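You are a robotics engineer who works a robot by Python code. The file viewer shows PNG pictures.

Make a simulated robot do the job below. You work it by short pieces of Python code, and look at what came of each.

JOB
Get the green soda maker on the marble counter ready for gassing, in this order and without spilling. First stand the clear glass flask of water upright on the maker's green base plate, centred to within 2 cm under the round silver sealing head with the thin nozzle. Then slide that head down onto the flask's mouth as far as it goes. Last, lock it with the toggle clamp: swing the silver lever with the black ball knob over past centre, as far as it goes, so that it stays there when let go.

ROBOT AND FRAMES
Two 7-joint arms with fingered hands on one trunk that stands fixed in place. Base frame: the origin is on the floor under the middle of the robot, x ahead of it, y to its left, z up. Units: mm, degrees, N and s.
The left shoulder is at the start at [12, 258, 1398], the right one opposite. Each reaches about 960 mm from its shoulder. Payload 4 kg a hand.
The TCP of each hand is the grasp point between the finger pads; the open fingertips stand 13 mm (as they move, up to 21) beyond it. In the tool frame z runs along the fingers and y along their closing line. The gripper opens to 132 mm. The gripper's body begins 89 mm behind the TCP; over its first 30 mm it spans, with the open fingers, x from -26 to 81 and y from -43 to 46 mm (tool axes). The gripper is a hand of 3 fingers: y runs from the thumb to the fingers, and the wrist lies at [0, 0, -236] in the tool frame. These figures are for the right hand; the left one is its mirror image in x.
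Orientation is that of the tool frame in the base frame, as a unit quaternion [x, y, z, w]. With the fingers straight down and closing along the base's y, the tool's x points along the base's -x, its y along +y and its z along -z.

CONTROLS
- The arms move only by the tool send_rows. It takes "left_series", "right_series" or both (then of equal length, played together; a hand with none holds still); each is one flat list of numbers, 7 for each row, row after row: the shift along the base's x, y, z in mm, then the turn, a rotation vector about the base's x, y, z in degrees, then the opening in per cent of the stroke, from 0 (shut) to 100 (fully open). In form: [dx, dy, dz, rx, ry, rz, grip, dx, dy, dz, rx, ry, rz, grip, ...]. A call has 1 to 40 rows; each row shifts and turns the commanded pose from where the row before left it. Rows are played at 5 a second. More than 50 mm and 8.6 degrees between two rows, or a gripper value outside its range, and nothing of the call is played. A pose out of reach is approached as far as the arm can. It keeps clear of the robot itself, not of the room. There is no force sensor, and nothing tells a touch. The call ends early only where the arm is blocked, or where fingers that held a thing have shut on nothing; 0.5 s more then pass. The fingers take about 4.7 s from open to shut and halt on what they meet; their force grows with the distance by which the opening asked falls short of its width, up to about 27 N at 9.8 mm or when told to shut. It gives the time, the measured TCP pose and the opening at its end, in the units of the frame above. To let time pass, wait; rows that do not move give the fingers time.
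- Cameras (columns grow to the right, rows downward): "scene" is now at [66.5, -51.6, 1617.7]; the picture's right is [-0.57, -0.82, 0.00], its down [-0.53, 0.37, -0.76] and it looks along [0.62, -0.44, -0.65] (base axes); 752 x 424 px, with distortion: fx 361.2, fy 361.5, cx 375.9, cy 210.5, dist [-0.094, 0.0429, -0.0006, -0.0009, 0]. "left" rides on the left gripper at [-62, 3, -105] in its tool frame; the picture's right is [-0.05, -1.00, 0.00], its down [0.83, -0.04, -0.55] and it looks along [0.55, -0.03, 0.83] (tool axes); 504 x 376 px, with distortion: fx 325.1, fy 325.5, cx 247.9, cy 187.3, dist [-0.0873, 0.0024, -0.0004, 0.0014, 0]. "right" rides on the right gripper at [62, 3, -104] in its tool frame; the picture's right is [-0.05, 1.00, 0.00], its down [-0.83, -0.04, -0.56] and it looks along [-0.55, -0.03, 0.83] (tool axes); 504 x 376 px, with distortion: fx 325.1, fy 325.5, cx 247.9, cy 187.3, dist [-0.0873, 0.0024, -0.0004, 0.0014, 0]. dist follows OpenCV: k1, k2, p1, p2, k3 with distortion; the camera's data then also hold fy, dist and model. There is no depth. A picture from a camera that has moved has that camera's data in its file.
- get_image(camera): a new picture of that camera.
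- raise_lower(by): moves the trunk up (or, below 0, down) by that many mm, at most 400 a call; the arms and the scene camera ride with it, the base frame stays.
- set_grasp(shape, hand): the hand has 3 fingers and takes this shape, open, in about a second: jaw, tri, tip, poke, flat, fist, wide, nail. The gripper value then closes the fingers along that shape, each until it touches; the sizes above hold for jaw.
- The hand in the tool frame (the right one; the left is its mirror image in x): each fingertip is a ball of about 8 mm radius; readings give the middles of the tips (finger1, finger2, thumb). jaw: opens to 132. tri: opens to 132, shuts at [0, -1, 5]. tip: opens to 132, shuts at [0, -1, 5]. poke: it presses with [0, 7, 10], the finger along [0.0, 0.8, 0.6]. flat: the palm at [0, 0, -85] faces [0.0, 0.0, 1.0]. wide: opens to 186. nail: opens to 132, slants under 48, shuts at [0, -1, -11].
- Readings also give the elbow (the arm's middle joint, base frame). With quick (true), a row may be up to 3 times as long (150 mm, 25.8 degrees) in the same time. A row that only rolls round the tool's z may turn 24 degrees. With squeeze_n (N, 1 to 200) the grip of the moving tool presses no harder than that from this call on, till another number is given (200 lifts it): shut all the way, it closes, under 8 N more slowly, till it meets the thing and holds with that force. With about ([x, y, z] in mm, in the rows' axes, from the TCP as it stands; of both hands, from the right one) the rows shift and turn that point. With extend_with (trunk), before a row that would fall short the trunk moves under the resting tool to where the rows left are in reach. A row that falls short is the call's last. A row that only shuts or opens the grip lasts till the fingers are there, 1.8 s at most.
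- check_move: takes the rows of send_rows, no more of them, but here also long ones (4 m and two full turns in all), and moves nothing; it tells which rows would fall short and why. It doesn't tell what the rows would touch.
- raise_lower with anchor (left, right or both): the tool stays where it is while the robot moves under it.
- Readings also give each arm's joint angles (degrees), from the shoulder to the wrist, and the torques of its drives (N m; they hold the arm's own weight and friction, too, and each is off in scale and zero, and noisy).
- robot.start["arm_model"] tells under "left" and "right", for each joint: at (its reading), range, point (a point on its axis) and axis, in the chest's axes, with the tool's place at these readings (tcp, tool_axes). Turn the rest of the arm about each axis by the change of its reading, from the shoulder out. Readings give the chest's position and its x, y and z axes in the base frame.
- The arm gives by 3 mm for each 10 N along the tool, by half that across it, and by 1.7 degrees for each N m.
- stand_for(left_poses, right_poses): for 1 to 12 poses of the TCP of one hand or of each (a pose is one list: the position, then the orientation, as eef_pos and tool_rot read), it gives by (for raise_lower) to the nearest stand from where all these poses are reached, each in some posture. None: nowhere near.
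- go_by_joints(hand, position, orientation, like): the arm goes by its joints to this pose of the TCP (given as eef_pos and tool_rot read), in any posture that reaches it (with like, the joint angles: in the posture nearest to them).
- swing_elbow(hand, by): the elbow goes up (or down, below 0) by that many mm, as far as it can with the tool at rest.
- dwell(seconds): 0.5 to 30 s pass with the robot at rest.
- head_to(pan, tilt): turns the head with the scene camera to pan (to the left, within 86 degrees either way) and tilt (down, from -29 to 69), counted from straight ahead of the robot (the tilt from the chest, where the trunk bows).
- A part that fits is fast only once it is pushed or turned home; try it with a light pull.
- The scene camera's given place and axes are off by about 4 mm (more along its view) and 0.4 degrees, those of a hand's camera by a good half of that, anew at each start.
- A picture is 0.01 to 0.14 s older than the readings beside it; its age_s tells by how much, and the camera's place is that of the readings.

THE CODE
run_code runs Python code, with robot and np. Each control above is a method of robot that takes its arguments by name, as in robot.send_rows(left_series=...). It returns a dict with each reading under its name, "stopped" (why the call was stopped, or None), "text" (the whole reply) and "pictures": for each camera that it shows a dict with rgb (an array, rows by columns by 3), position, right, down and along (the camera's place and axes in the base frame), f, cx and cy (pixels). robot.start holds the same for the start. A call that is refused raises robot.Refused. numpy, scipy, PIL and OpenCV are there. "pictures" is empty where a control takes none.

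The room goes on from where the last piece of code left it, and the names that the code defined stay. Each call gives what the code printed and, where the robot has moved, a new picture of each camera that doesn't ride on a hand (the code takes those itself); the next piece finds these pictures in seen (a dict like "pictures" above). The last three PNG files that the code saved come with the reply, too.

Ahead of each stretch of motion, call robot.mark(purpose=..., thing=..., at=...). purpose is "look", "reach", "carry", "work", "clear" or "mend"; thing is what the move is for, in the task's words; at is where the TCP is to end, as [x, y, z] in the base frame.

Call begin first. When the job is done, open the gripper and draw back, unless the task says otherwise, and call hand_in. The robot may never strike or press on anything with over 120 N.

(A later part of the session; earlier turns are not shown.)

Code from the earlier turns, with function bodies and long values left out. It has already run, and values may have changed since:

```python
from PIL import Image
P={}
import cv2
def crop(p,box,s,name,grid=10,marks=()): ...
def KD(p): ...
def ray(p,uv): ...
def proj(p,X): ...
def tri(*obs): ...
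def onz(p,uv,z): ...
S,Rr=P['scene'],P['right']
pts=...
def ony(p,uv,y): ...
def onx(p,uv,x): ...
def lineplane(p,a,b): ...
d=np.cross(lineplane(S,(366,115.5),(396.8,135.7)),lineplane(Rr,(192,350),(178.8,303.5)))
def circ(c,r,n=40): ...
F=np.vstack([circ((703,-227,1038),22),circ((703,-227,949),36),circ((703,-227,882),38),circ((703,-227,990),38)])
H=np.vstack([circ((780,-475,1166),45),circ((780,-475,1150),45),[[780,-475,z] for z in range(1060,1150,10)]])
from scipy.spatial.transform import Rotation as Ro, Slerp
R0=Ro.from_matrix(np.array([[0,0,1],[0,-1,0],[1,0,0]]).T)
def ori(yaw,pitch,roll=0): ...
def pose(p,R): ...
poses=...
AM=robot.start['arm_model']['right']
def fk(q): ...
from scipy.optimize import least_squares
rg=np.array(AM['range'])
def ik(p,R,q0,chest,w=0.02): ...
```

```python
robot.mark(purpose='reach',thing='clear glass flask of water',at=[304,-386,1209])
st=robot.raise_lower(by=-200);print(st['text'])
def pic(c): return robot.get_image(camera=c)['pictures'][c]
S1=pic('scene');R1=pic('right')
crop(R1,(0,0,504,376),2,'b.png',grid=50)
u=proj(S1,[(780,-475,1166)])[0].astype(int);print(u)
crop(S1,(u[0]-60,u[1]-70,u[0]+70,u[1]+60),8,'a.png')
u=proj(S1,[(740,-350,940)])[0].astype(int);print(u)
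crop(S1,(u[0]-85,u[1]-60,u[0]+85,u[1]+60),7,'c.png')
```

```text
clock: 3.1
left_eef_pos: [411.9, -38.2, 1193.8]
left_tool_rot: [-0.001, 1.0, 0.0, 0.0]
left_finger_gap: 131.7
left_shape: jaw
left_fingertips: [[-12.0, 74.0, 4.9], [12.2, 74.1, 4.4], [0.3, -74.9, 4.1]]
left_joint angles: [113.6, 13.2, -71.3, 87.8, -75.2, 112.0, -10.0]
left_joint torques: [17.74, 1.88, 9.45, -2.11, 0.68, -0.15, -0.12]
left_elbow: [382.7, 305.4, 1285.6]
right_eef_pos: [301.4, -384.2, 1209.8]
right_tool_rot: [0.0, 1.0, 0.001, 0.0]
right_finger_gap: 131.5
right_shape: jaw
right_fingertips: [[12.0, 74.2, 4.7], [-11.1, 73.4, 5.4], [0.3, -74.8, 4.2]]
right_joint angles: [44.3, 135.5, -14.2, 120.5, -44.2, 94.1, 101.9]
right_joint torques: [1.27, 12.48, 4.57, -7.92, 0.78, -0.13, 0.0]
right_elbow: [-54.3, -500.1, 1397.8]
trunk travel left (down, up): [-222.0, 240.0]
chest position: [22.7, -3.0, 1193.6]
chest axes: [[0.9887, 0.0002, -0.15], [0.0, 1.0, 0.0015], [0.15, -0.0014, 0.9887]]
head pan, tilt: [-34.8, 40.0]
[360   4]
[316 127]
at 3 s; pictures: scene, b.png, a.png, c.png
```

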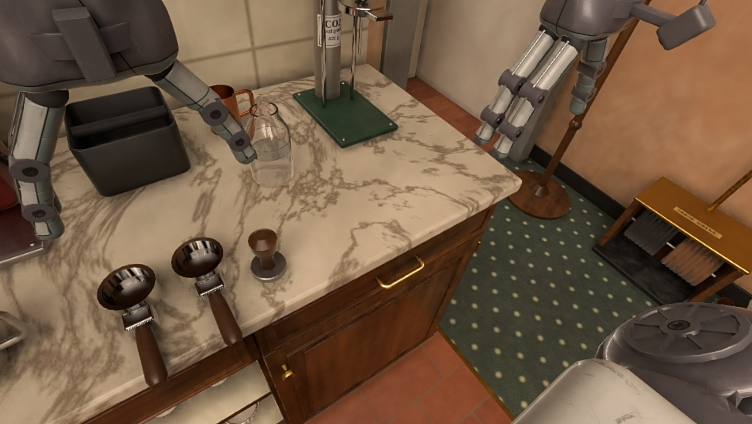

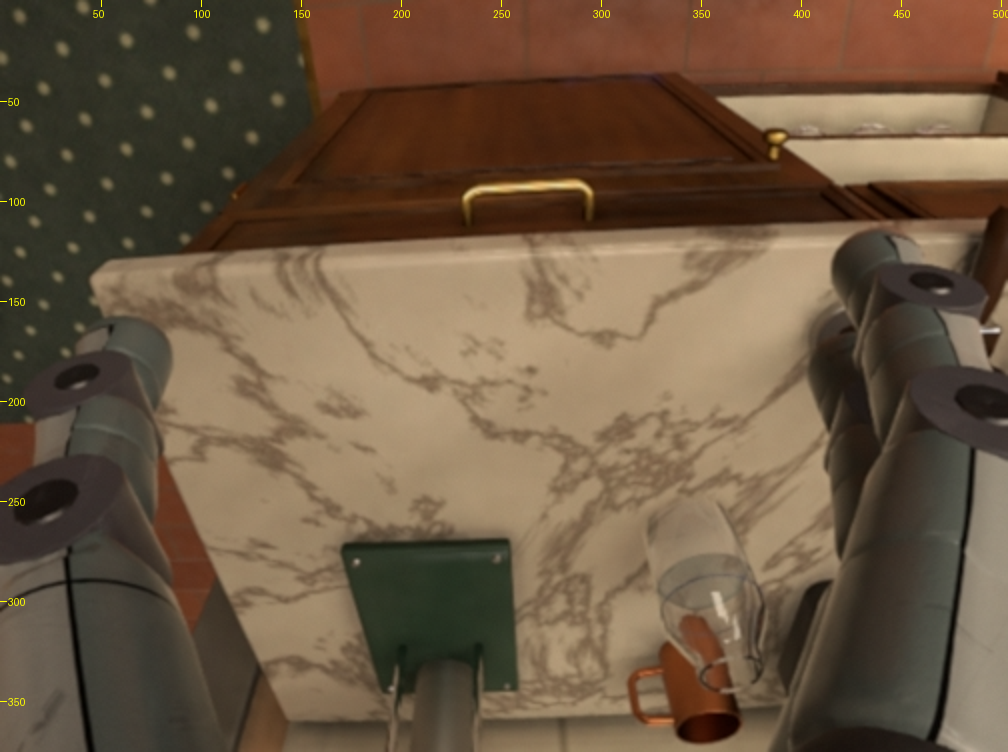

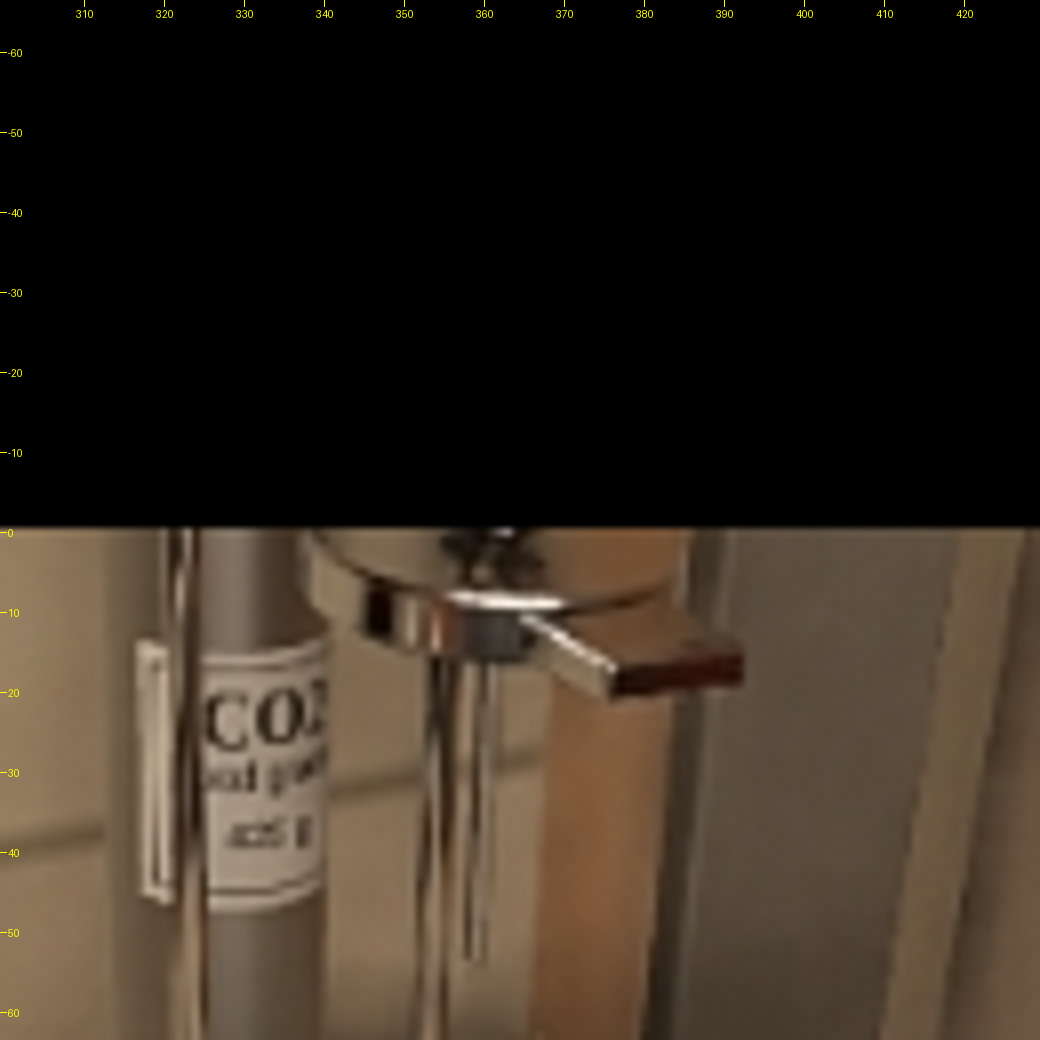

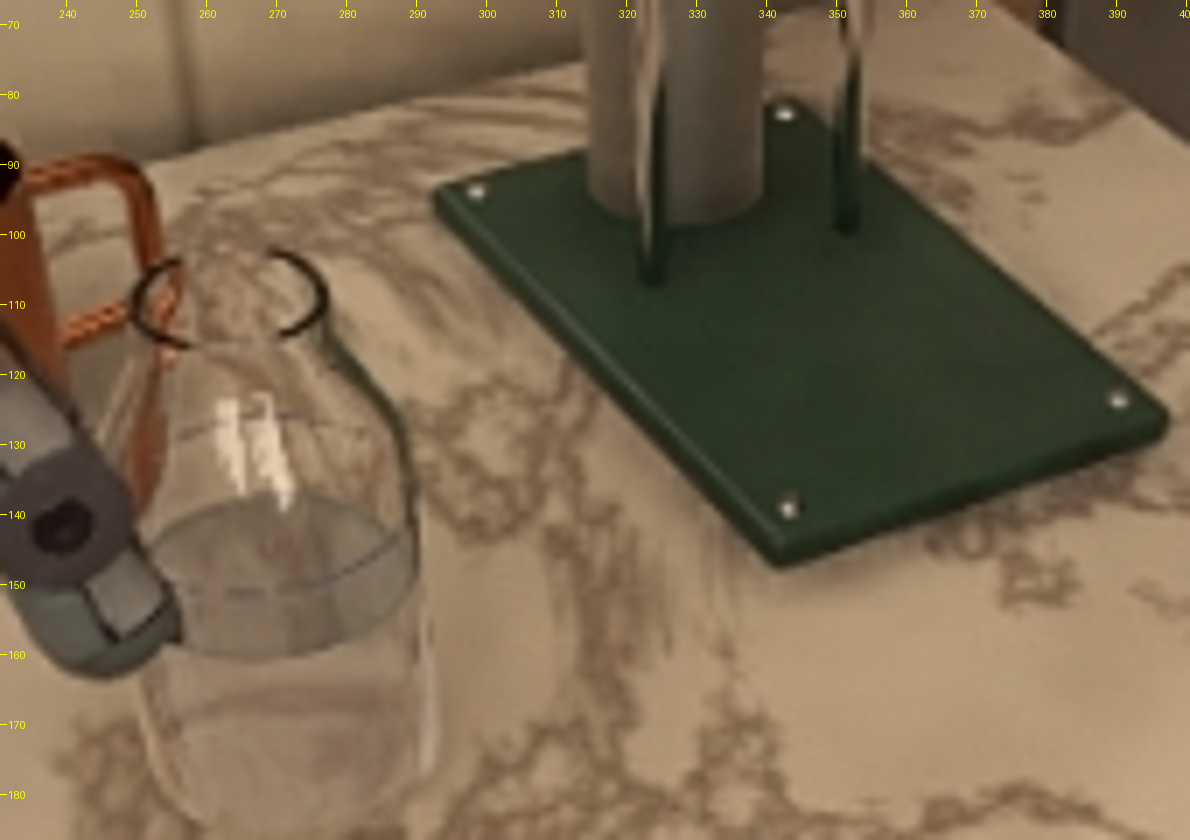

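```python
robot.mark(purpose='look',thing='green soda maker',at=[301,-384,1210])
st=robot.head_to(pan=-32,tilt=18)
S2=pic('scene')
u=proj(S2,[(780,-475,1166)])[0].astype(int);print(u)
crop(S2,(u[0]-60,u[1]-80,u[0]+80,u[1]+60),8,'a.png')
print('nozzle',tri((S1,(359,53.7)),(S,(352.5,167.5)),(Rr,(217.5,282.5))),ony(S1,(359,53.7),-475))
print('mouth',tri((S1,(263.3,109.3)),(S,(282.2,225.7)),(Rr,(337.6,243))))
def cur(st): return np.array(st['right_eef_pos'],float),Ro.from_quat(st['right_tool_rot'])
def rows(start,path):
    p,R=start;out=[]
    for q,Q,g in path:
        q=np.array(q,float);out.append(list(q-p)+list((Q*R.inv()).as_rotvec(degrees=True))+[g]);p,R=q,Q
    return np.array(out)
def flat(a): return [float(x) for x in np.round(a,3).ravel()]
def ease(n,a=0.2):
    t=(np.arange(n)+.5)/n;v=np.minimum(1,np.minimum(t,1-t)/a+0.15);return np.cumsum(v)/v.sum()
def bez(C,t):
    C=[np.array(c,float) for c in C]
    while len(C)>1: C=[a+(b-a)*t for a,b in zip(C[:-1],C[1:])]
    return C[0]
c0=cur(st)
path=[(bez([c0[0],(420,-400,1130),(520,-300,1040),(605,-222,998)],t),ori(-3*t,90-70*t,-180*(1-t)),100) for t in ease(28,0.12)]
a=rows(c0,path);print(np.linalg.norm(a[:,:3],axis=1).max(),np.linalg.norm(a[:,3:6],axis=1).max())
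r=robot.check_move(right_series=flat(a));print(r)
```

```text
[381 174]
nozzle (array([ 775.3, -472.8, 1067.9]), [1.7, 4.2, 3.2]) [ 775.5 -475.  1067.7]
mouth (array([ 700.4, -227.3, 1041.6]), [1.5, 1.6, 2.0])
16.602877057485127 7.658722467329727
{'stopped': None, 'text': 'right hand would fall short: row 12, 13, 14, 15, 16, 17, 18, 19 (row 12: joint 2, 7 at its end (1 is at the shoulder); short by 16.0 mm and 7.0 degrees; another posture of the arm reaches the last pose; with extend_with the robot looks for a place from which the rows are in reach)\nright fingertips at the last pose, as now bent (base frame): [[609.0, -296.0, 1010.0], [601.0, -295.0, 987.0], [612.0, -147.0, 999.0]]', 'right hand would fall short': 'row 12, 13, 14, 15, 16, 17, 18, 19 (row 12: joint 2, 7 at its end (1 is at the shoulder); short by 16.0 mm and 7.0 degrees; another posture of the arm reaches the last pose; with extend_with the robot looks for a place from which the rows are in reach)', 'right fingertips at the last pose, as now bent (base frame)': [[609.0, -296.0, 1010.0], [601.0, -295.0, 987.0], [612.0, -147.0, 999.0]], 'pictures': {}}
at 4 s; pictures: scene, a.png
```

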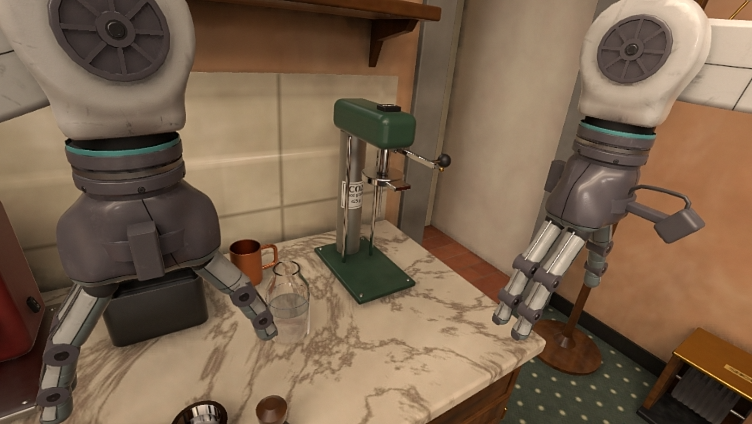

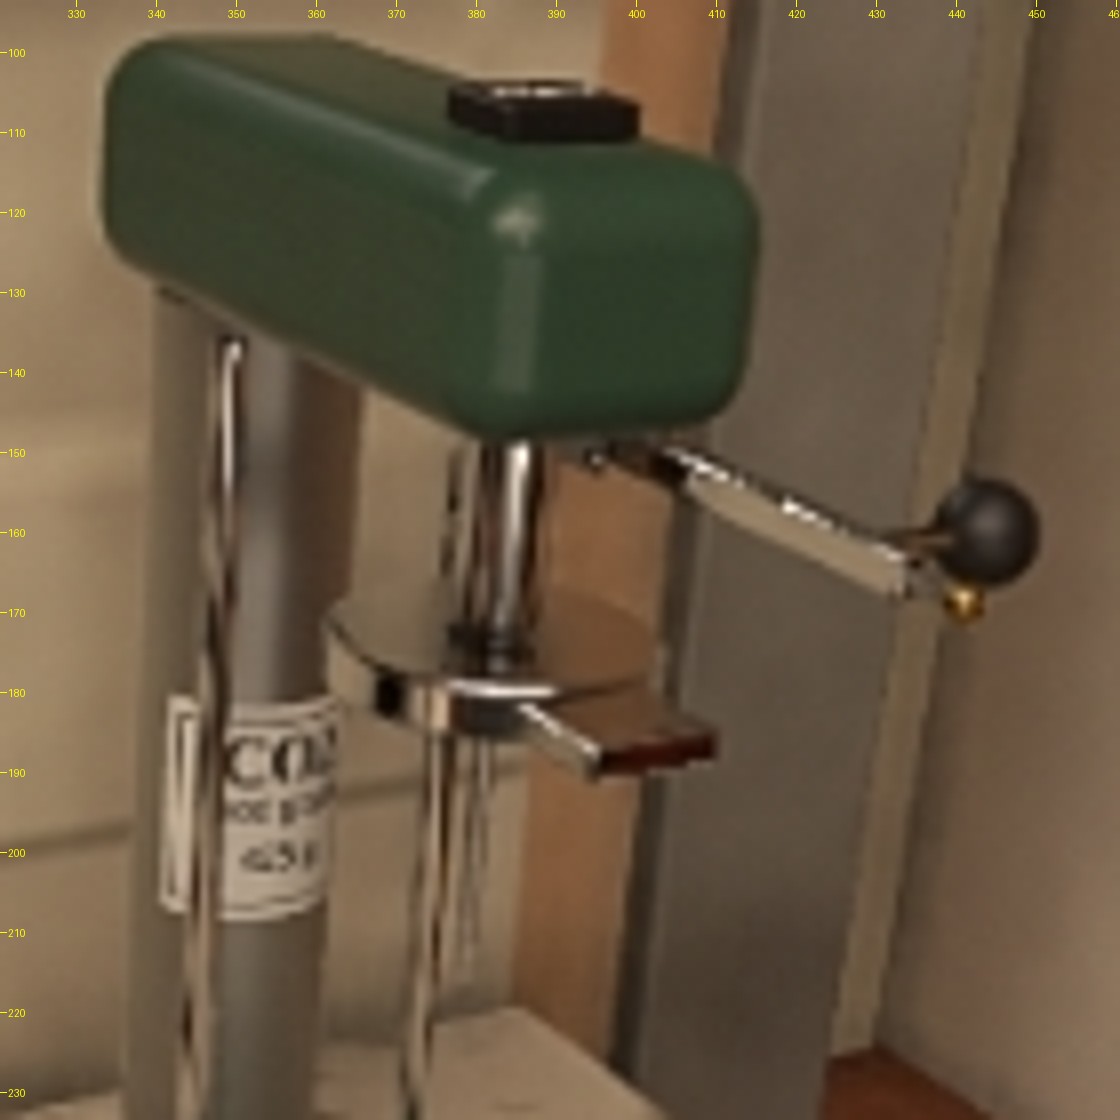

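```python
def chest(st): return np.array(st['chest position']),np.array(st['chest axes']).T
def fkb(q,ch):
    t,M,pts=fk(q);return ch[0]+ch[1]@t,ch[1]@M,[ch[0]+ch[1]@p for p in pts]
def ik(p,R,q0,ch,w=0.05):
    def f(q):
        t,M,_=fkb(q,ch);return np.r_[t-p,300*Ro.from_matrix(M@R.as_matrix().T).as_rotvec(),w*(q-q0)]
    s=least_squares(f,np.clip(q0,rg[:,0]+1,rg[:,1]-1),bounds=(rg[:,0],rg[:,1]));return s.x,np.linalg.norm(s.fun[:6])
ch=chest(st);q0=np.array(st['right_joint angles']);print(fkb(q0,ch)[:2])
def sim(path,q,ch,every=4):
    for i,(p,R,g) in enumerate(path):
        q,e=ik(np.array(p),R,q,ch)
        if i%every==every-1 or i==len(path)-1: 
            pts=fkb(q,ch)[2];print('  ',i,q.round(),round(e,1),'elb',pts[3].round(),'wr',pts[5].round())
    return q
for sg in (-1,1):
    path=[(bez([c0[0],(480,-400,1130),(540,-300,1040),(605,-222,998)],t),ori(-3*t,90-70*t,sg*180*(1-t)),100) for t in ease(28,0.12)]
    print(sg);sim(path,q0,ch)
    print(robot.check_move(right_series=flat(rows(c0,path)))['text'])
```

```text
(array([ 299.72110279, -382.28152618, 1210.80701377]), array([[-1.00004742e+00, -2.07431775e-03, -6.31635272e-04],
       [-2.11373798e-03,  1.00000162e+00, -4.09286373e-04],
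       [ 6.31661800e-04, -4.17589007e-04, -1.00005328e+00]]))
-1
   3 [ 38. 138. -16. 121. -46.  79. 120.] 0.0 elb [ -35. -492. 1417.] wr [ 326. -386. 1416.]
   7 [ 30. 142. -17. 123. -46.  57. 149.] 0.0 elb [  -8. -472. 1444.] wr [ 346. -374. 1368.]
   11 [ 22. 147. -20. 127. -42.  33. 172.] 18.7 elb [  25. -451. 1467.] wr [ 359. -371. 1314.]
   15 [  9. 147. -10. 144.  59. -22. 108.] 17.2 elb [  90. -446. 1470.] wr [ 382. -323. 1253.]
   19 [ -5. 141.  -6. 144.  18. -37. 170.] 0.0 elb [ 152. -475. 1433.] wr [ 367. -279. 1188.]
   23 [-66. 110.  50. 139.   6. -66. 172.] 0.7 elb [ 201. -566. 1206.] wr [ 375. -239. 1124.]
   27 [-66. 106.  57. 137.  17. -57. 172.] 95.3 elb [ 179. -576. 1204.] wr [ 400. -269. 1157.]
right hand would fall short: row 12, 13, 14, 15, 16, 17, 18 (row 12: joint 2, 7 at its end (1 is at the shoulder); short by 16.0 mm and 7.0 degrees; another posture of the arm reaches the last pose; with extend_with the robot looks for a place from which the rows are in reach)
right fingertips at the last pose, as now bent (base frame): [[609.0, -296.0, 1010.0], [601.0, -295.0, 987.0], [612.0, -147.0, 999.0]]
1
   3 [ 40. 127. -12. 120. -53.  86.  87.] 0.0 elb [ -18. -532. 1375.] wr [ 326. -386. 1416.]
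   7 [ 34. 118.  -8. 121. -66.  76.  67.] 0.0 elb [  21. -558. 1344.] wr [ 346. -374. 1368.]
   11 [ 24. 114.  -2. 124. -80.  64.  50.] 0.0 elb [  53. -568. 1327.] wr [ 357. -350. 1313.]
   15 [  8. 117.   7. 128. -97.  50.  40.] 0.0 elb [  92. -557. 1346.] wr [ 363. -317. 1252.]
   19 [ -10.  127.   20.  131. -123.   45.   44.] 0.0 elb [ 156. -522. 1379.] wr [ 367. -279. 1188.]
   23 [ -27.  139.   29.  132. -149.   55.   47.] 0.0 elb [ 238. -467. 1389.] wr [ 375. -238. 1123.]
   27 [ -38.  147.   33.  130. -159.   66.   39.] 0.0 elb [ 290. -427. 1373.] wr [ 383. -210. 1079.]
every row is in reach
right fingertips at the last pose, as now bent (base frame): [[609.0, -296.0, 1010.0], [601.0, -295.0, 987.0], [612.0, -147.0, 999.0]]
at 4 s; pictures: scene
```

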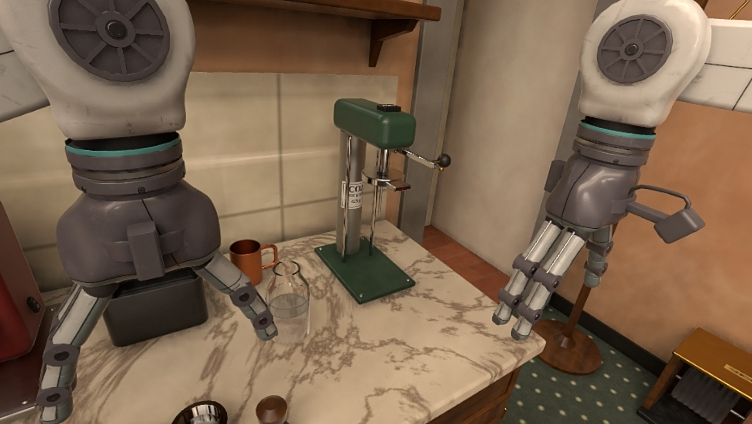

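```python
def approach(ts,sg=1,yaw=0): return [(bez([c0[0],(480,-400,1130),(540,-300,1040),(605,-227,998)],t),ori(yaw*t,90-70*t,sg*180*(1-t)),100) for t in ts]
rest=[((715,-227,958),ori(0,20)),((690,-330,985),ori(-8,20)),((790,-480,970),ori(-20,20)),((660,-430,1010),ori(-25,20)),((640,-420,1190),ori(-35,20)),
 ((715,-468,1195),ori(-35,20)),((715,-468,1080),ori(-35,20)),((580,-470,1130),ori(-20,30,30)),((580,-547,1280),ori(0,60,90)),
 ((674,-547,1221),ori(0,70,90)),((705,-547,1147),ori(0,40,90)),((805,-547,1119),ori(0,0,90))]
full=approach(np.linspace(0,1,15)[1:])+[(p,R,100) for p,R in rest]
print(robot.check_move(right_series=flat(rows(c0,full)))['text'])
q=sim(full[:14],q0,ch);sim(full[14:],q,ch,1)
print('postures at pregrasp')
for seed in ([-20,60,30,130,0,-50,130],[-10,30,10,130,0,-50,110],[-10,30,10,130,-160,50,-60],[-20,70,20,130,-150,50,-10],[-30,100,30,130,-150,50,10]):
    q,e=ik(np.array((605,-227,998)),ori(0,20),np.array(seed,float),ch);print(q.round(),round(e,1),fkb(q,ch)[2][3].round())
```

```text
right hand would fall short: row 15, 16 (row 15: joint 2, 5 at its end (1 is at the shoulder); short by 38.0 mm and 0.0 degrees; another posture of the arm reaches the last pose; with extend_with the robot looks for a place from which the rows are in reach)
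right fingertips at the last pose, as now bent (base frame): [[809.0, -558.0, 1047.0], [809.0, -534.0, 1047.0], [808.0, -546.0, 1196.0]]
   3 [ 33. 117.  -8. 121. -67.  74.  64.] 0.0 elb [  25. -561. 1339.] wr [ 348. -373. 1362.]
   7 [ 10. 115.   5. 128. -95.  50.  37.] 0.0 elb [  86. -563. 1336.] wr [ 363. -325. 1255.]
   11 [ -23.  131.   27.  133. -145.   50.   42.] 0.0 elb [ 208. -502. 1373.] wr [ 372. -260. 1137.]
   13 [ -36.  145.   31.  131. -163.   63.   39.] 0.0 elb [ 280. -439. 1374.] wr [ 383. -227. 1079.]
   0 [ -51.  147.   38.  108. -164.   52.   32.] 5.0 elb [ 327. -425. 1316.] wr [ 494. -224. 1043.]
   1 [ -41.  136.   30.  114. -164.   52.   31.] 0.9 elb [ 272. -482. 1331.] wr [ 470. -299. 1067.]
   2 [ -51.  139.   29.   84. -159.   39.   29.] 0.0 elb [ 303. -470. 1297.] wr [ 581. -404. 1051.]
   3 [ -32.  132.   22.  115. -155.   60.   30.] 0.0 elb [ 237. -500. 1348.] wr [ 459. -336. 1091.]
   4 [ -13.  133.   28.  113. -127.   68.    8.] 0.0 elb [ 172. -496. 1403.] wr [ 458. -293. 1271.]
   5 [ -21.  135.   29.   96. -126.   58.    1.] 0.0 elb [ 208. -486. 1392.] wr [ 533. -341. 1276.]
   6 [ -33.  135.   29.   99. -139.   60.   17.] 0.0 elb [ 247. -486. 1357.] wr [ 533. -341. 1161.]
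   7 [  15.  128.   -6.  121. -119.   39.   21.] 0.1 elb [  68. -525. 1398.] wr [ 388. -400. 1248.]
   8 [  3. 120.  16.  74. -60.  76.  -6.] 0.1 elb [ 107. -546. 1363.] wr [ 462. -547. 1485.]
   9 [-28. 134.  23.  49. -45.  78. -15.] 0.1 elb [ 229. -490. 1370.] wr [ 593. -547. 1443.]
   10 [-18. 113.  20.  78. -64.  37.  -5.] 0.1 elb [ 150. -564. 1305.] wr [ 524. -547. 1299.]
   11 [-48. 119.  28.  69. -77. -23.  14.] 0.1 elb [ 223. -546. 1263.] wr [ 569. -547. 1119.]
postures at pregrasp
[ 12.  26. -26. 131. -16. -64. 130.] 0.1 [ 108. -391.  878.]
[  9.  11. -20. 131. -17. -63. 115.] 0.0 [  92. -311.  853.]
[ 107.   65. -107.  131. -164.   65.    0.] 5.4 [ 232. -550. 1206.]
[ 106.   65. -106.  131. -164.   65.   -0.] 5.5 [ 231. -551. 1203.]
[ -44.  131.   41.  131. -164.   64.   24.] 0.2 [ 265. -498. 1314.]
at 4 s; pictures: scene
```

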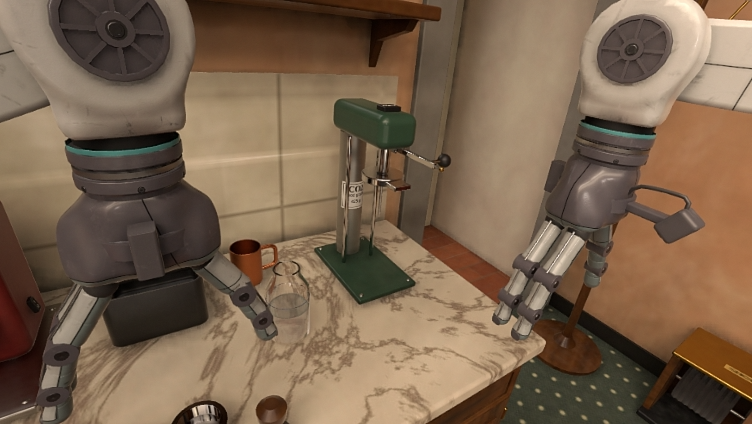

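```python
FL=np.array([702,-227.3,960.])
Rg=ori(20,20);zg=Rg.apply([0,0,1]);pre=FL-105*zg;gr=FL+12*zg;print(pre,gr)
def approach(ts): return [(bez([c0[0],(470,-420,1140),pre-90*zg,pre],t),ori(20*t,90-70*t,180*(1-t)),100) for t in ts]
rest=[(gr,Rg),((690,-330,985),ori(14,20)),((690,-450,980),ori(3,20)),((790,-475,970),ori(0,20)),((660,-475,1010),ori(0,20)),((640,-420,1190),ori(-35,20)),
 ((715,-468,1195),ori(-35,20)),((715,-468,1080),ori(-35,20)),((580,-470,1130),ori(-20,30,30)),((580,-547,1280),ori(0,60,90)),
 ((674,-547,1221),ori(0,70,90)),((705,-547,1147),ori(0,40,90)),((805,-547,1119),ori(0,0,90))]
full=approach(np.linspace(0,1,21)[1:])+[(p,R,100) for p,R in rest]
print(robot.check_move(right_series=flat(rows(c0,full)))['text'])
q=sim(full[:20],q0,ch);sim(full[20:],q,ch,1)
a=rows(c0,approach(ease(30,0.12)));print(np.linalg.norm(a[:,:3],axis=1).max(),np.linalg.norm(a[:,3:6],axis=1).max())
```

```text
[ 609.28266674 -261.04634951  995.91211505] [ 712.59626666 -223.44327434  955.89575828]
every row is in reach
right fingertips at the last pose, as now bent (base frame): [[809.0, -558.0, 1047.0], [809.0, -534.0, 1047.0], [808.0, -546.0, 1196.0]]
   3 [ 40. 120. -12. 120. -61.  82.  70.] 0.0 elb [ 1.000e+00 -5.550e+02  1.342e+03] wr [ 334. -392. 1392.]
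   7 [ 39. 108. -14. 123. -77.  69.  39.] 0.0 elb [  37. -582. 1287.] wr [ 350. -380. 1321.]
   11 [ 34.  99. -17. 127. -97.  54.  10.] 0.0 elb [  69. -594. 1239.] wr [ 361. -360. 1240.]
   15 [  30.   87.  -20.  127. -120.   42.  -19.] 0.0 elb [  98. -595. 1170.] wr [ 375. -342. 1155.]
   19 [  30.   77.  -28.  123. -142.   28.  -49.] 0.0 elb [ 120. -584. 1113.] wr [ 401. -337. 1077.]
   0 [  45.   56.  -41.  102. -140.   29.  -64.] 0.0 elb [ 204. -525. 1035.] wr [ 504. -299. 1037.]
   1 [  42.   71.  -37.  105. -134.   25.  -60.] 0.0 elb [ 151. -572. 1095.] wr [ 475. -384. 1066.]
   2 [  37.   79.  -34.  101. -138.   21.  -49.] 0.0 elb [ 121. -587. 1129.] wr [ 468. -462. 1061.]
   3 [  53.   62.  -43.   77. -126.   21.  -73.] 0.1 elb [ 201. -547. 1078.] wr [ 568. -475. 1051.]
   4 [  48.   89.  -46.  107. -142.   22.  -37.] 0.1 elb [  94. -596. 1181.] wr [ 438. -475. 1091.]
   5 [  76.   65.  -42.  117. -156.   94.  -28.] 0.1 elb [ 218. -556. 1147.] wr [ 458. -293. 1271.]
   6 [  78.   60.  -43.  101. -158.   84.  -35.] 0.0 elb [ 242. -541. 1143.] wr [ 533. -341. 1276.]
   7 [  69.   63.  -50.  103. -164.   77.  -22.] 0.0 elb [ 221. -550. 1121.] wr [ 533. -341. 1161.]
   8 [  74.   93.  -49.  122. -127.   65.   -4.] 0.0 elb [  72. -597. 1205.] wr [ 388. -400. 1248.]
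   9 [ 100.   68.  -41.   73. -107.  108.   -3.] 0.1 elb [ 203. -565. 1215.] wr [ 462. -547. 1485.]
   10 [ 105.   52.  -48.   47. -118.  106.  -12.] 0.1 elb [ 284. -509. 1235.] wr [ 593. -547. 1443.]
   11 [  79.   74.  -48.   78. -100.   61.   -1.] 0.1 elb [ 175. -577. 1169.] wr [ 524. -547. 1299.]
   12 [  85.   71.  -79.   70. -117.   -3.   23.] 0.4 elb [ 197. -568. 1162.] wr [ 569. -546. 1119.]
18.411816909588886 7.730038974460029
at 4 s; pictures: scene
```

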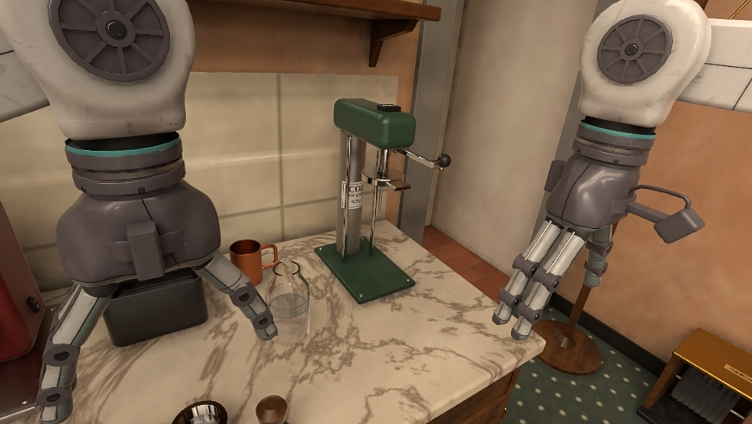

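```python
def show(st):
    for k in ['stopped','clock','right_eef_pos','right_tool_rot','right_finger_gap','right_fingertips','right_joint angles','right_joint torques','right_elbow','chest position']: print(k,st.get(k))
    extra=[l for l in st['text'].split('\n') if not l.startswith(('left_','right_','clock','trunk','chest','head'))]
    if extra: print(extra)
cmd=c0
def go(path,**kw):
    global st,cmd
    st=robot.send_rows(right_series=flat(rows(cmd,path)),**kw)
    cmd=(np.array(path[-1][0],float),path[-1][1]) if not st['stopped'] else cur(st)
    p,R=cur(st);show(st);print('err',(p-np.array(path[-1][0])).round(1),(R*path[-1][1].inv()).as_rotvec(degrees=True).round(2))
robot.mark(purpose='reach',thing='clear glass flask of water',at=[float(v) for v in pre])
go(approach(ease(30,0.12)))
R2=pic('right');S3=pic('scene')
F=np.vstack([circ((702,-227.3,1040),23),circ((702,-227.3,950),36),circ((702,-227.3,882),39)])
crop(R2,(0,0,504,376),3,'b.png',grid=20,marks=proj(R2,F))
```

```text
stopped None
clock 10.8
right_eef_pos [609.3, -261.0, 996.6]
right_tool_rot [0.807, 0.142, 0.564, -0.1]
right_finger_gap 131.5
right_fingertips [[12.0, 74.2, 4.7], [-11.1, 73.4, 5.4], [0.3, -74.8, 4.2]]
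right_joint angles [29.6, 77.0, -27.1, 123.7, -141.8, 28.8, -48.4]
right_joint torques [10.75, 15.56, 7.51, 2.31, 0.37, -0.49, 0.02]
right_elbow [114.3, -586.3, 1115.3]
chest position [24.5, -2.6, 1194.3]
["right joints allow a turn about the tool's z of: [280.0, -130.0]"]
err [0.  0.  0.7] [0.04 0.11 0.01]
at 11 s; pictures: scene, b.png
```

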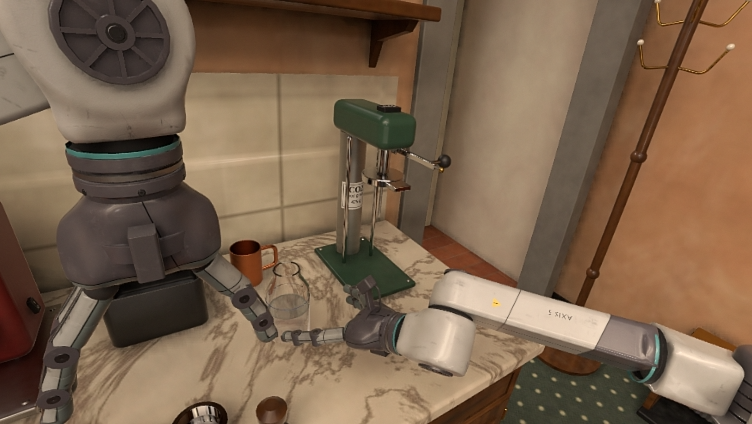

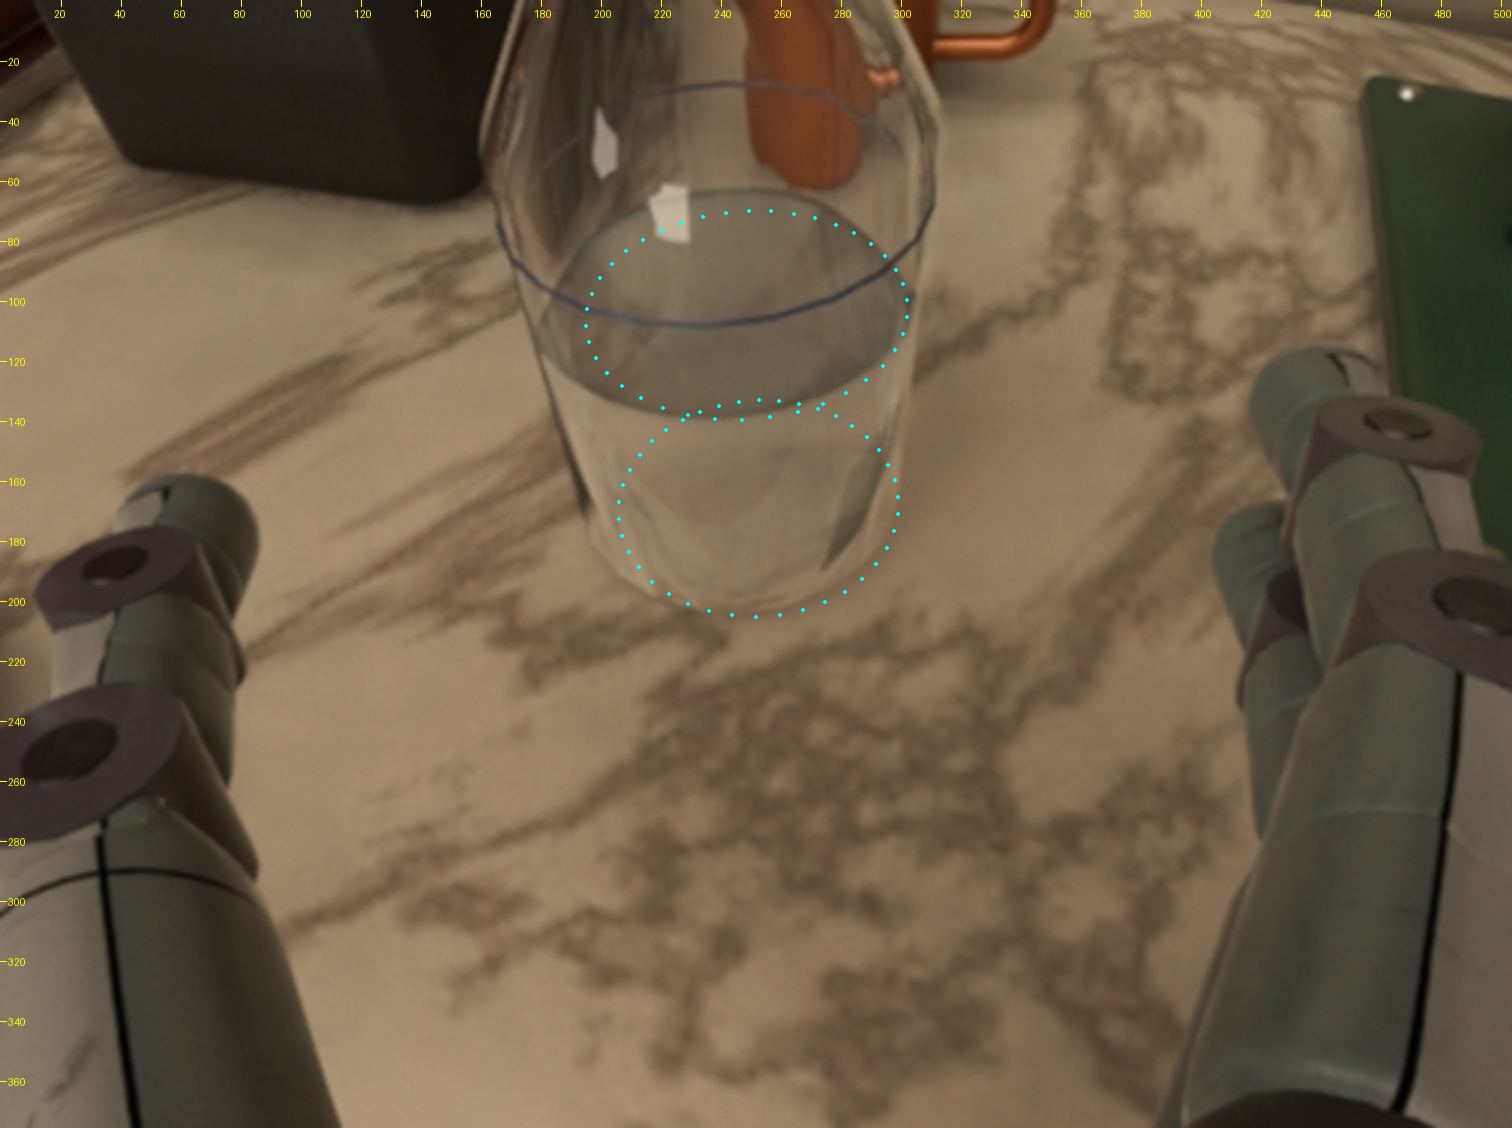

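```python
def blob(p,uv,r=3):
    x,y=int(round(uv[0])),int(round(uv[1]));a=p['rgb'][y-r:y+r+1,x-r:x+r+1,0].astype(float)
    yy,xx=np.mgrid[-r:r+1,-r:r+1];m=(xx**2+yy**2<=r*r+.5)
    a=np.clip(a-(a[m].min()+0.35*(a[r-1:r+2,r-1:r+2].max()-a[m].min())),0,None)*m
    return (x+(a*xx).sum()/a.sum(),y+(a*yy).sum()/a.sum())
OBS=[]
def add(name,cam,p,uv): OBS.append((name,cam,p,np.array(uv,float)))
for k in ['ball','brass','mouth','water']:
    add(k,0,S,pts[k][0]);add(k,1,Rr,pts[k][1])
for k,a,b in [('screwFL',(343,139.2),(249,278.5)),('screwFR',(390.2,123.7),(178,281)),('screwBL',(298.5,93.7),(253.7,343)),('screwBR',(342.6,82.8),None)]:
    add(k,0,S,pts[k][0]);add(k,0,S1,a);add(k,1,Rr,pts[k][1])
    if b: add(k,1,R1,blob(R1,b,2))
add('screwBL',1,R2,(468.4,30.7));add('water',1,R2,(241,98))
add('mouth',0,S1,(263.3,109.3));add('ball',0,S2,(443.8,160));add('brass',0,S2,(440.8,168.7))
add('nozzle',0,S1,(359,53.7));add('nozzle',0,S2,(378.5,216));add('nozzle',1,Rr,(217.5,282.5))
def corr(p,e):
    M=np.array([p['right'],p['down'],p['along']]).T;M2=M@Ro.from_rotvec(np.radians(e[3:])).as_matrix()
    q=dict(p);q['position']=p['position']+M@e[:3];q['right'],q['down'],q['along']=M2.T;return q
def bundle():
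    names=sorted({o[0] for o in OBS})
    X0=np.array([tri(*[(o[2],o[3]) for o in OBS if o[0]==n])[0] for n in names])
    sig=np.array([3,3,5,.4,.4,.4,1.5,1.5,2.5,.25,.25,.25])
    def f(x):
        X=x[12:].reshape(-1,3);r=[x[:12]/sig]
        for n,c,p,uv in OBS: r.append((proj(corr(p,x[6*c:6*c+6]),X[names.index(n)])[0]-uv)/(1.0 if n=='water' else 0.5))
        return np.concatenate(r)
    s=least_squares(f,np.r_[np.zeros(12),X0.ravel()],loss='soft_l1',diff_step=None,x_scale=1.0)
    print('cams',s.x[:12].round(2),'rms',np.sqrt(np.mean(s.fun[12:]**2)).round(2))
    X=dict(zip(names,s.x[12:].reshape(-1,3)))
    for n in names: print(n,X[n].round(1))
    return s.x[:6],s.x[6:12],X
eS,eR,X=bundle()
R2c=corr(R2,eR)
w=np.array([onz(R2c,uv,X['water'][2]) for uv in [(180,105),(302,97),(247,62.5),(235,138.5),(195,78),(290,77),(196,130),(285,124)]])
s=least_squares(lambda x:np.hypot(w[:,0]-x[0],w[:,1]-x[1])-x[2],[700,-225,38]);print(s.x,s.fun.round(1))
F=np.vstack([circ((s.x[0],s.x[1],z),42) for z in (882,980)])
crop(R2,(140,0,340,220),5,'b.png',grid=20,marks=proj(R2c,F))
```

```text
cams [-0.93 -1.04 -0.19 -0.04  0.34  0.   -0.19 -0.35 -0.26  0.01  0.32  0.04] rms 0.31
ball [ 655.7 -537.8 1232.5]
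brass [ 617.5 -496.6 1231.8]
mouth [ 690.7 -227.6 1049.1]
nozzle [ 760.1 -468.4 1075.7]
screwBL [ 924.6 -401.4  915.8]
screwBR [ 924.3 -532.9  915.6]
screwFL [ 706.5 -402.   914.8]
screwFR [ 705.  -532.5  916. ]
water [ 691.3 -227.9  961.4]
[ 692.7027704  -226.7462399    37.83233168] [ 0.2  0.9 -0.3 -0.7 -0.1 -0.2  0.6 -0.4]
at 11 s; pictures: b.png
```

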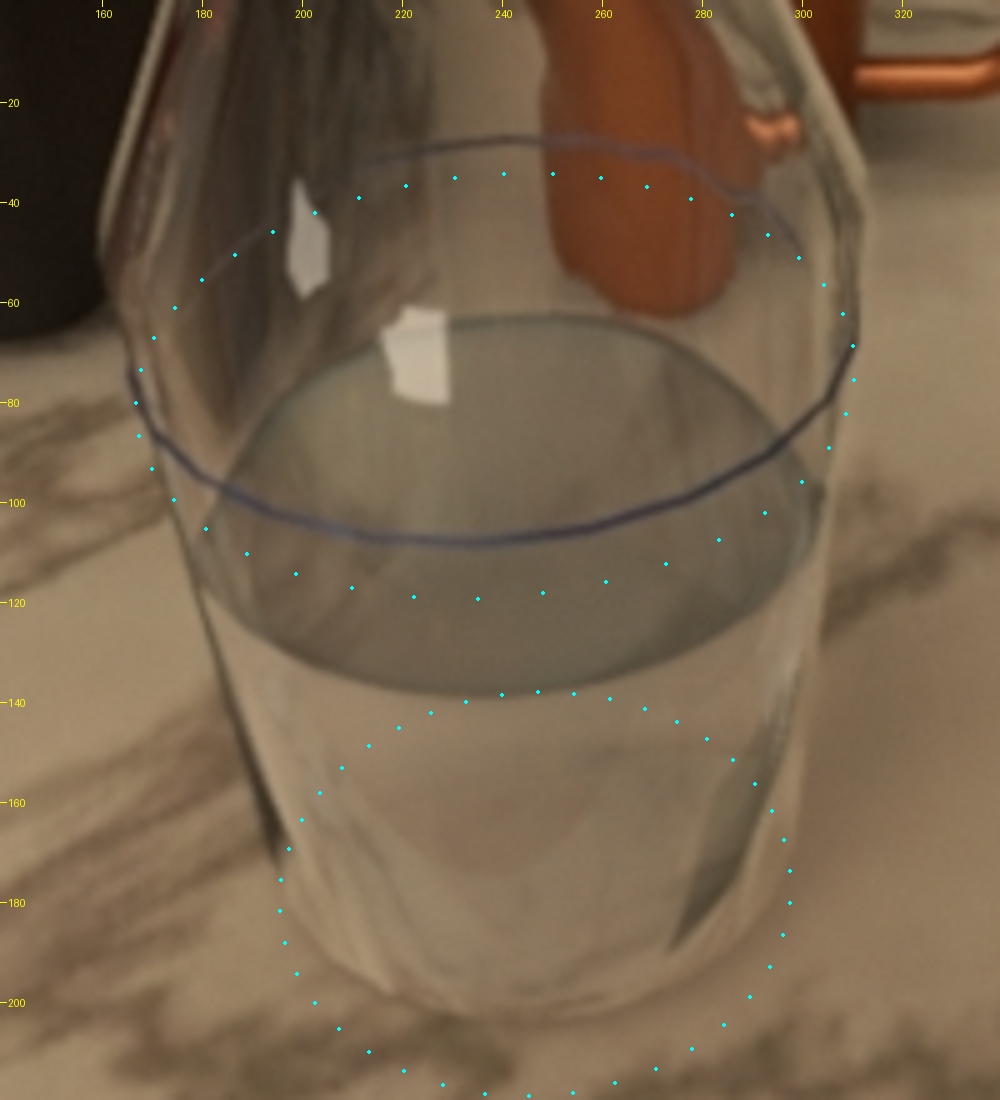

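```python
gx=np.arange(440,940,1.5);gy=np.arange(-660,-80,1.5)
GX,GY=np.meshgrid(gx,gy,indexing='ij')
def rect(p,z):
    W=np.c_[GX.ravel(),GY.ravel(),np.full(GX.size,z)]
    uv=proj(p,W);c=(W-p['position']);ok=(c@p['along'])/np.linalg.norm(c,axis=1)>0.6;uv[~ok]=-50
    uv=uv.reshape(*GX.shape,2).astype(np.float32)
    return cv2.remap(p['rgb'],uv[...,0],uv[...,1],cv2.INTER_CUBIC)
views=[(0,S1),(0,S),(0,S2),(1,Rr),(1,R1),(1,R2)]
E=[eS,eR]
ims=[rect(corr(p,E[c]),901) for c,p in views]
Image.fromarray(np.vstack([np.hstack(ims[:3]),np.hstack(ims[3:])])).save('a.png')
def hp(i):
    g=cv2.cvtColor(i,cv2.COLOR_RGB2GRAY).astype(np.float32);return cv2.GaussianBlur(g,(0,0),1.5)-cv2.GaussianBlur(g,(0,0),8)
H=[hp(i) for i in ims]
OBS=[o for o in OBS if not o[0].startswith('m_')]
for j,(x,y) in enumerate([(610,-290),(640,-270),(590,-330),(570,-200),(680,-350),(800,-350),(880,-340),(560,-460),(660,-480),(500,-560),(470,-380),(470,-240),(620,-590),(740,-140),(770,-600)]):
    i0=int((x-gx[0])/1.5);j0=int((y-gy[0])/1.5);h=14;m=5
    T=H[0][i0-h:i0+h+1,j0-h:j0+h+1];o=[];txt=''
    for (c,p),I in zip(views,H):
        r=cv2.matchTemplate(I[i0-h-m:i0+h+m+1,j0-h-m:j0+h+m+1],T,cv2.TM_CCOEFF_NORMED);a,b=np.unravel_index(r.argmax(),r.shape)
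        if r.max()>0.8 and 0<a<2*m and 0<b<2*m:
            da=a-m+.5*(r[a-1,b]-r[a+1,b])/(r[a-1,b]-2*r[a,b]+r[a+1,b]);db=b-m+.5*(r[a,b-1]-r[a,b+1])/(r[a,b-1]-2*r[a,b]+r[a,b+1])
            o.append((c,p,proj(corr(p,E[c]),(gx[i0]+1.5*da,gy[j0]+1.5*db,901))[0]));txt+=' (%.1f,%.1f)'%(1.5*da,1.5*db)
        else: txt+=' --'
    print(x,y,txt)
    if len(o)>=3:
        for c,p,uv in o: add('m_%02d'%j,c,p,uv)
eS,eR,X=bundle()
```

```text
610 -290  (-0.0,0.0) (-0.4,0.3) (-0.5,-0.1) (3.0,-0.6) (2.3,-0.6) (2.3,0.0)
640 -270  (0.0,0.0) (-0.3,0.1) (-0.5,-0.6) (3.1,-1.1) (2.6,-1.2) (1.7,-0.7)
590 -330  (0.0,-0.0) (-0.4,0.4) (-0.4,-0.0) (3.4,-0.7) (2.5,-0.3) --
570 -200  (-0.0,0.0) (-0.3,0.0) (-0.5,-0.4) (3.5,-0.9) (3.1,-1.0) (3.3,-1.7)
680 -350  (0.0,0.0) (0.1,0.4) (-0.1,-0.1) (2.7,-0.6) (1.8,-0.1) --
800 -350  (-0.0,-0.0) (-0.2,0.1) (-0.8,-0.1) (1.7,-0.9) (0.3,-0.6) (-0.3,-0.3)
880 -340  (-0.1,-0.0) -- -- -- -- --
560 -460  (-0.0,0.1) -- -- -- -- --
660 -480  (0.0,-0.0) (-0.4,0.0) (-0.2,-0.3) (3.0,-0.5) (1.9,-0.0) --
500 -560  (0.0,0.0) (-0.5,0.7) (-0.6,0.3) (3.9,1.5) (2.4,1.9) --
470 -380  (-0.0,0.0) (-0.5,0.3) (-0.6,-0.1) (3.6,-0.2) (3.2,0.2) --
470 -240  (-0.0,-0.1) (0.0,-0.9) -- (4.4,-1.2) (3.5,0.7) --
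620 -590  (-0.0,-0.0) (-0.7,0.5) (-0.7,0.1) (2.1,-0.2) (1.3,1.5) --
740 -140  (-0.0,0.0) (0.1,0.2) (-1.6,1.1) (1.4,-0.0) (0.7,0.4) --
770 -600  (-0.0,-0.0) (-0.2,-0.4) (-0.1,-0.9) (1.5,0.2) (-0.4,1.0) --
cams [-1.44 -2.99  0.99 -0.04  0.38  0.08 -0.86 -1.06 -5.09 -0.03  0.33  0.01] rms 0.34
ball [ 658.2 -540.1 1232.8]
brass [ 619.4 -498.3 1232.3]
m_00 [ 610.3 -291.4  903. ]
m_01 [ 640.  -270.9  903.2]
m_02 [ 591.3 -330.6  902.4]
m_03 [ 570.4 -201.9  902.7]
m_04 [ 681.1 -351.6  902.7]
m_05 [ 800.5 -352.2  902.9]
m_08 [ 660.8 -481.3  901.8]
m_09 [ 500.8 -560.5  902.8]
m_10 [ 471.2 -381.4  902.4]
m_11 [ 470.6 -240.4  904.5]
m_12 [ 621.3 -592.   901.6]
m_13 [ 738.  -141.2  905. ]
m_14 [ 770.9 -601.2  902.1]
mouth [ 688.4 -227.7 1052.5]
nozzle [ 760.8 -469.2 1076.9]
screwBL [ 921.6 -401.6  920.1]
screwBR [ 924.7 -533.9  917. ]
screwFL [ 705.9 -402.4  916.8]
screwFR [ 705.7 -533.8  916.7]
water [ 688.8 -228.3  965.8]
at 11 s; pictures: a.png
```

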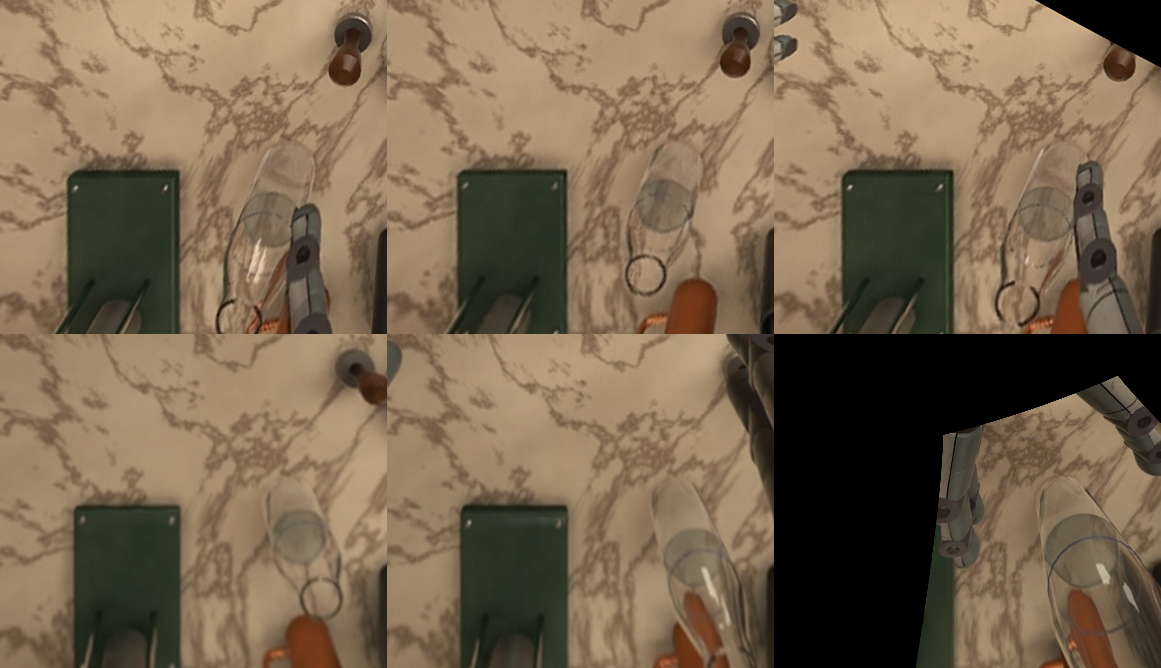

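```python
R2c=corr(R2,eR)
ringuv=[(165.5,74),(170,86),(180,95),(200,103.5),(220,107.3),(235,107.8),(260,104.5),(280,98),(295,88.5),(305,79),(310,68)]
for z in (985,988,991):
    w=np.array([onz(R2c,uv,z) for uv in ringuv])
    s=least_squares(lambda x:np.hypot(w[:,0]-x[0],w[:,1]-x[1])-x[2],[700,-225,38]);print(z,s.x.round(1),np.abs(s.fun).max().round(1))
F=np.vstack([circ((690,-227.5,z),r) for z,r in ((903,38),(989,40),(1000,40),(1052,22))])
crop(R2,(140,0,340,220),5,'b.png',grid=20,marks=proj(R2c,F))
crop(S3,(250,245,330,355),9,'a.png',marks=proj(corr(S3,eS),F))
```

```text
985 [ 699.3 -223.4   43.7] 0.2
988 [ 694.9 -225.2   42.6] 0.2
991 [ 690.5 -227.1   41.4] 0.2
at 11 s; pictures: b.png, a.png
```

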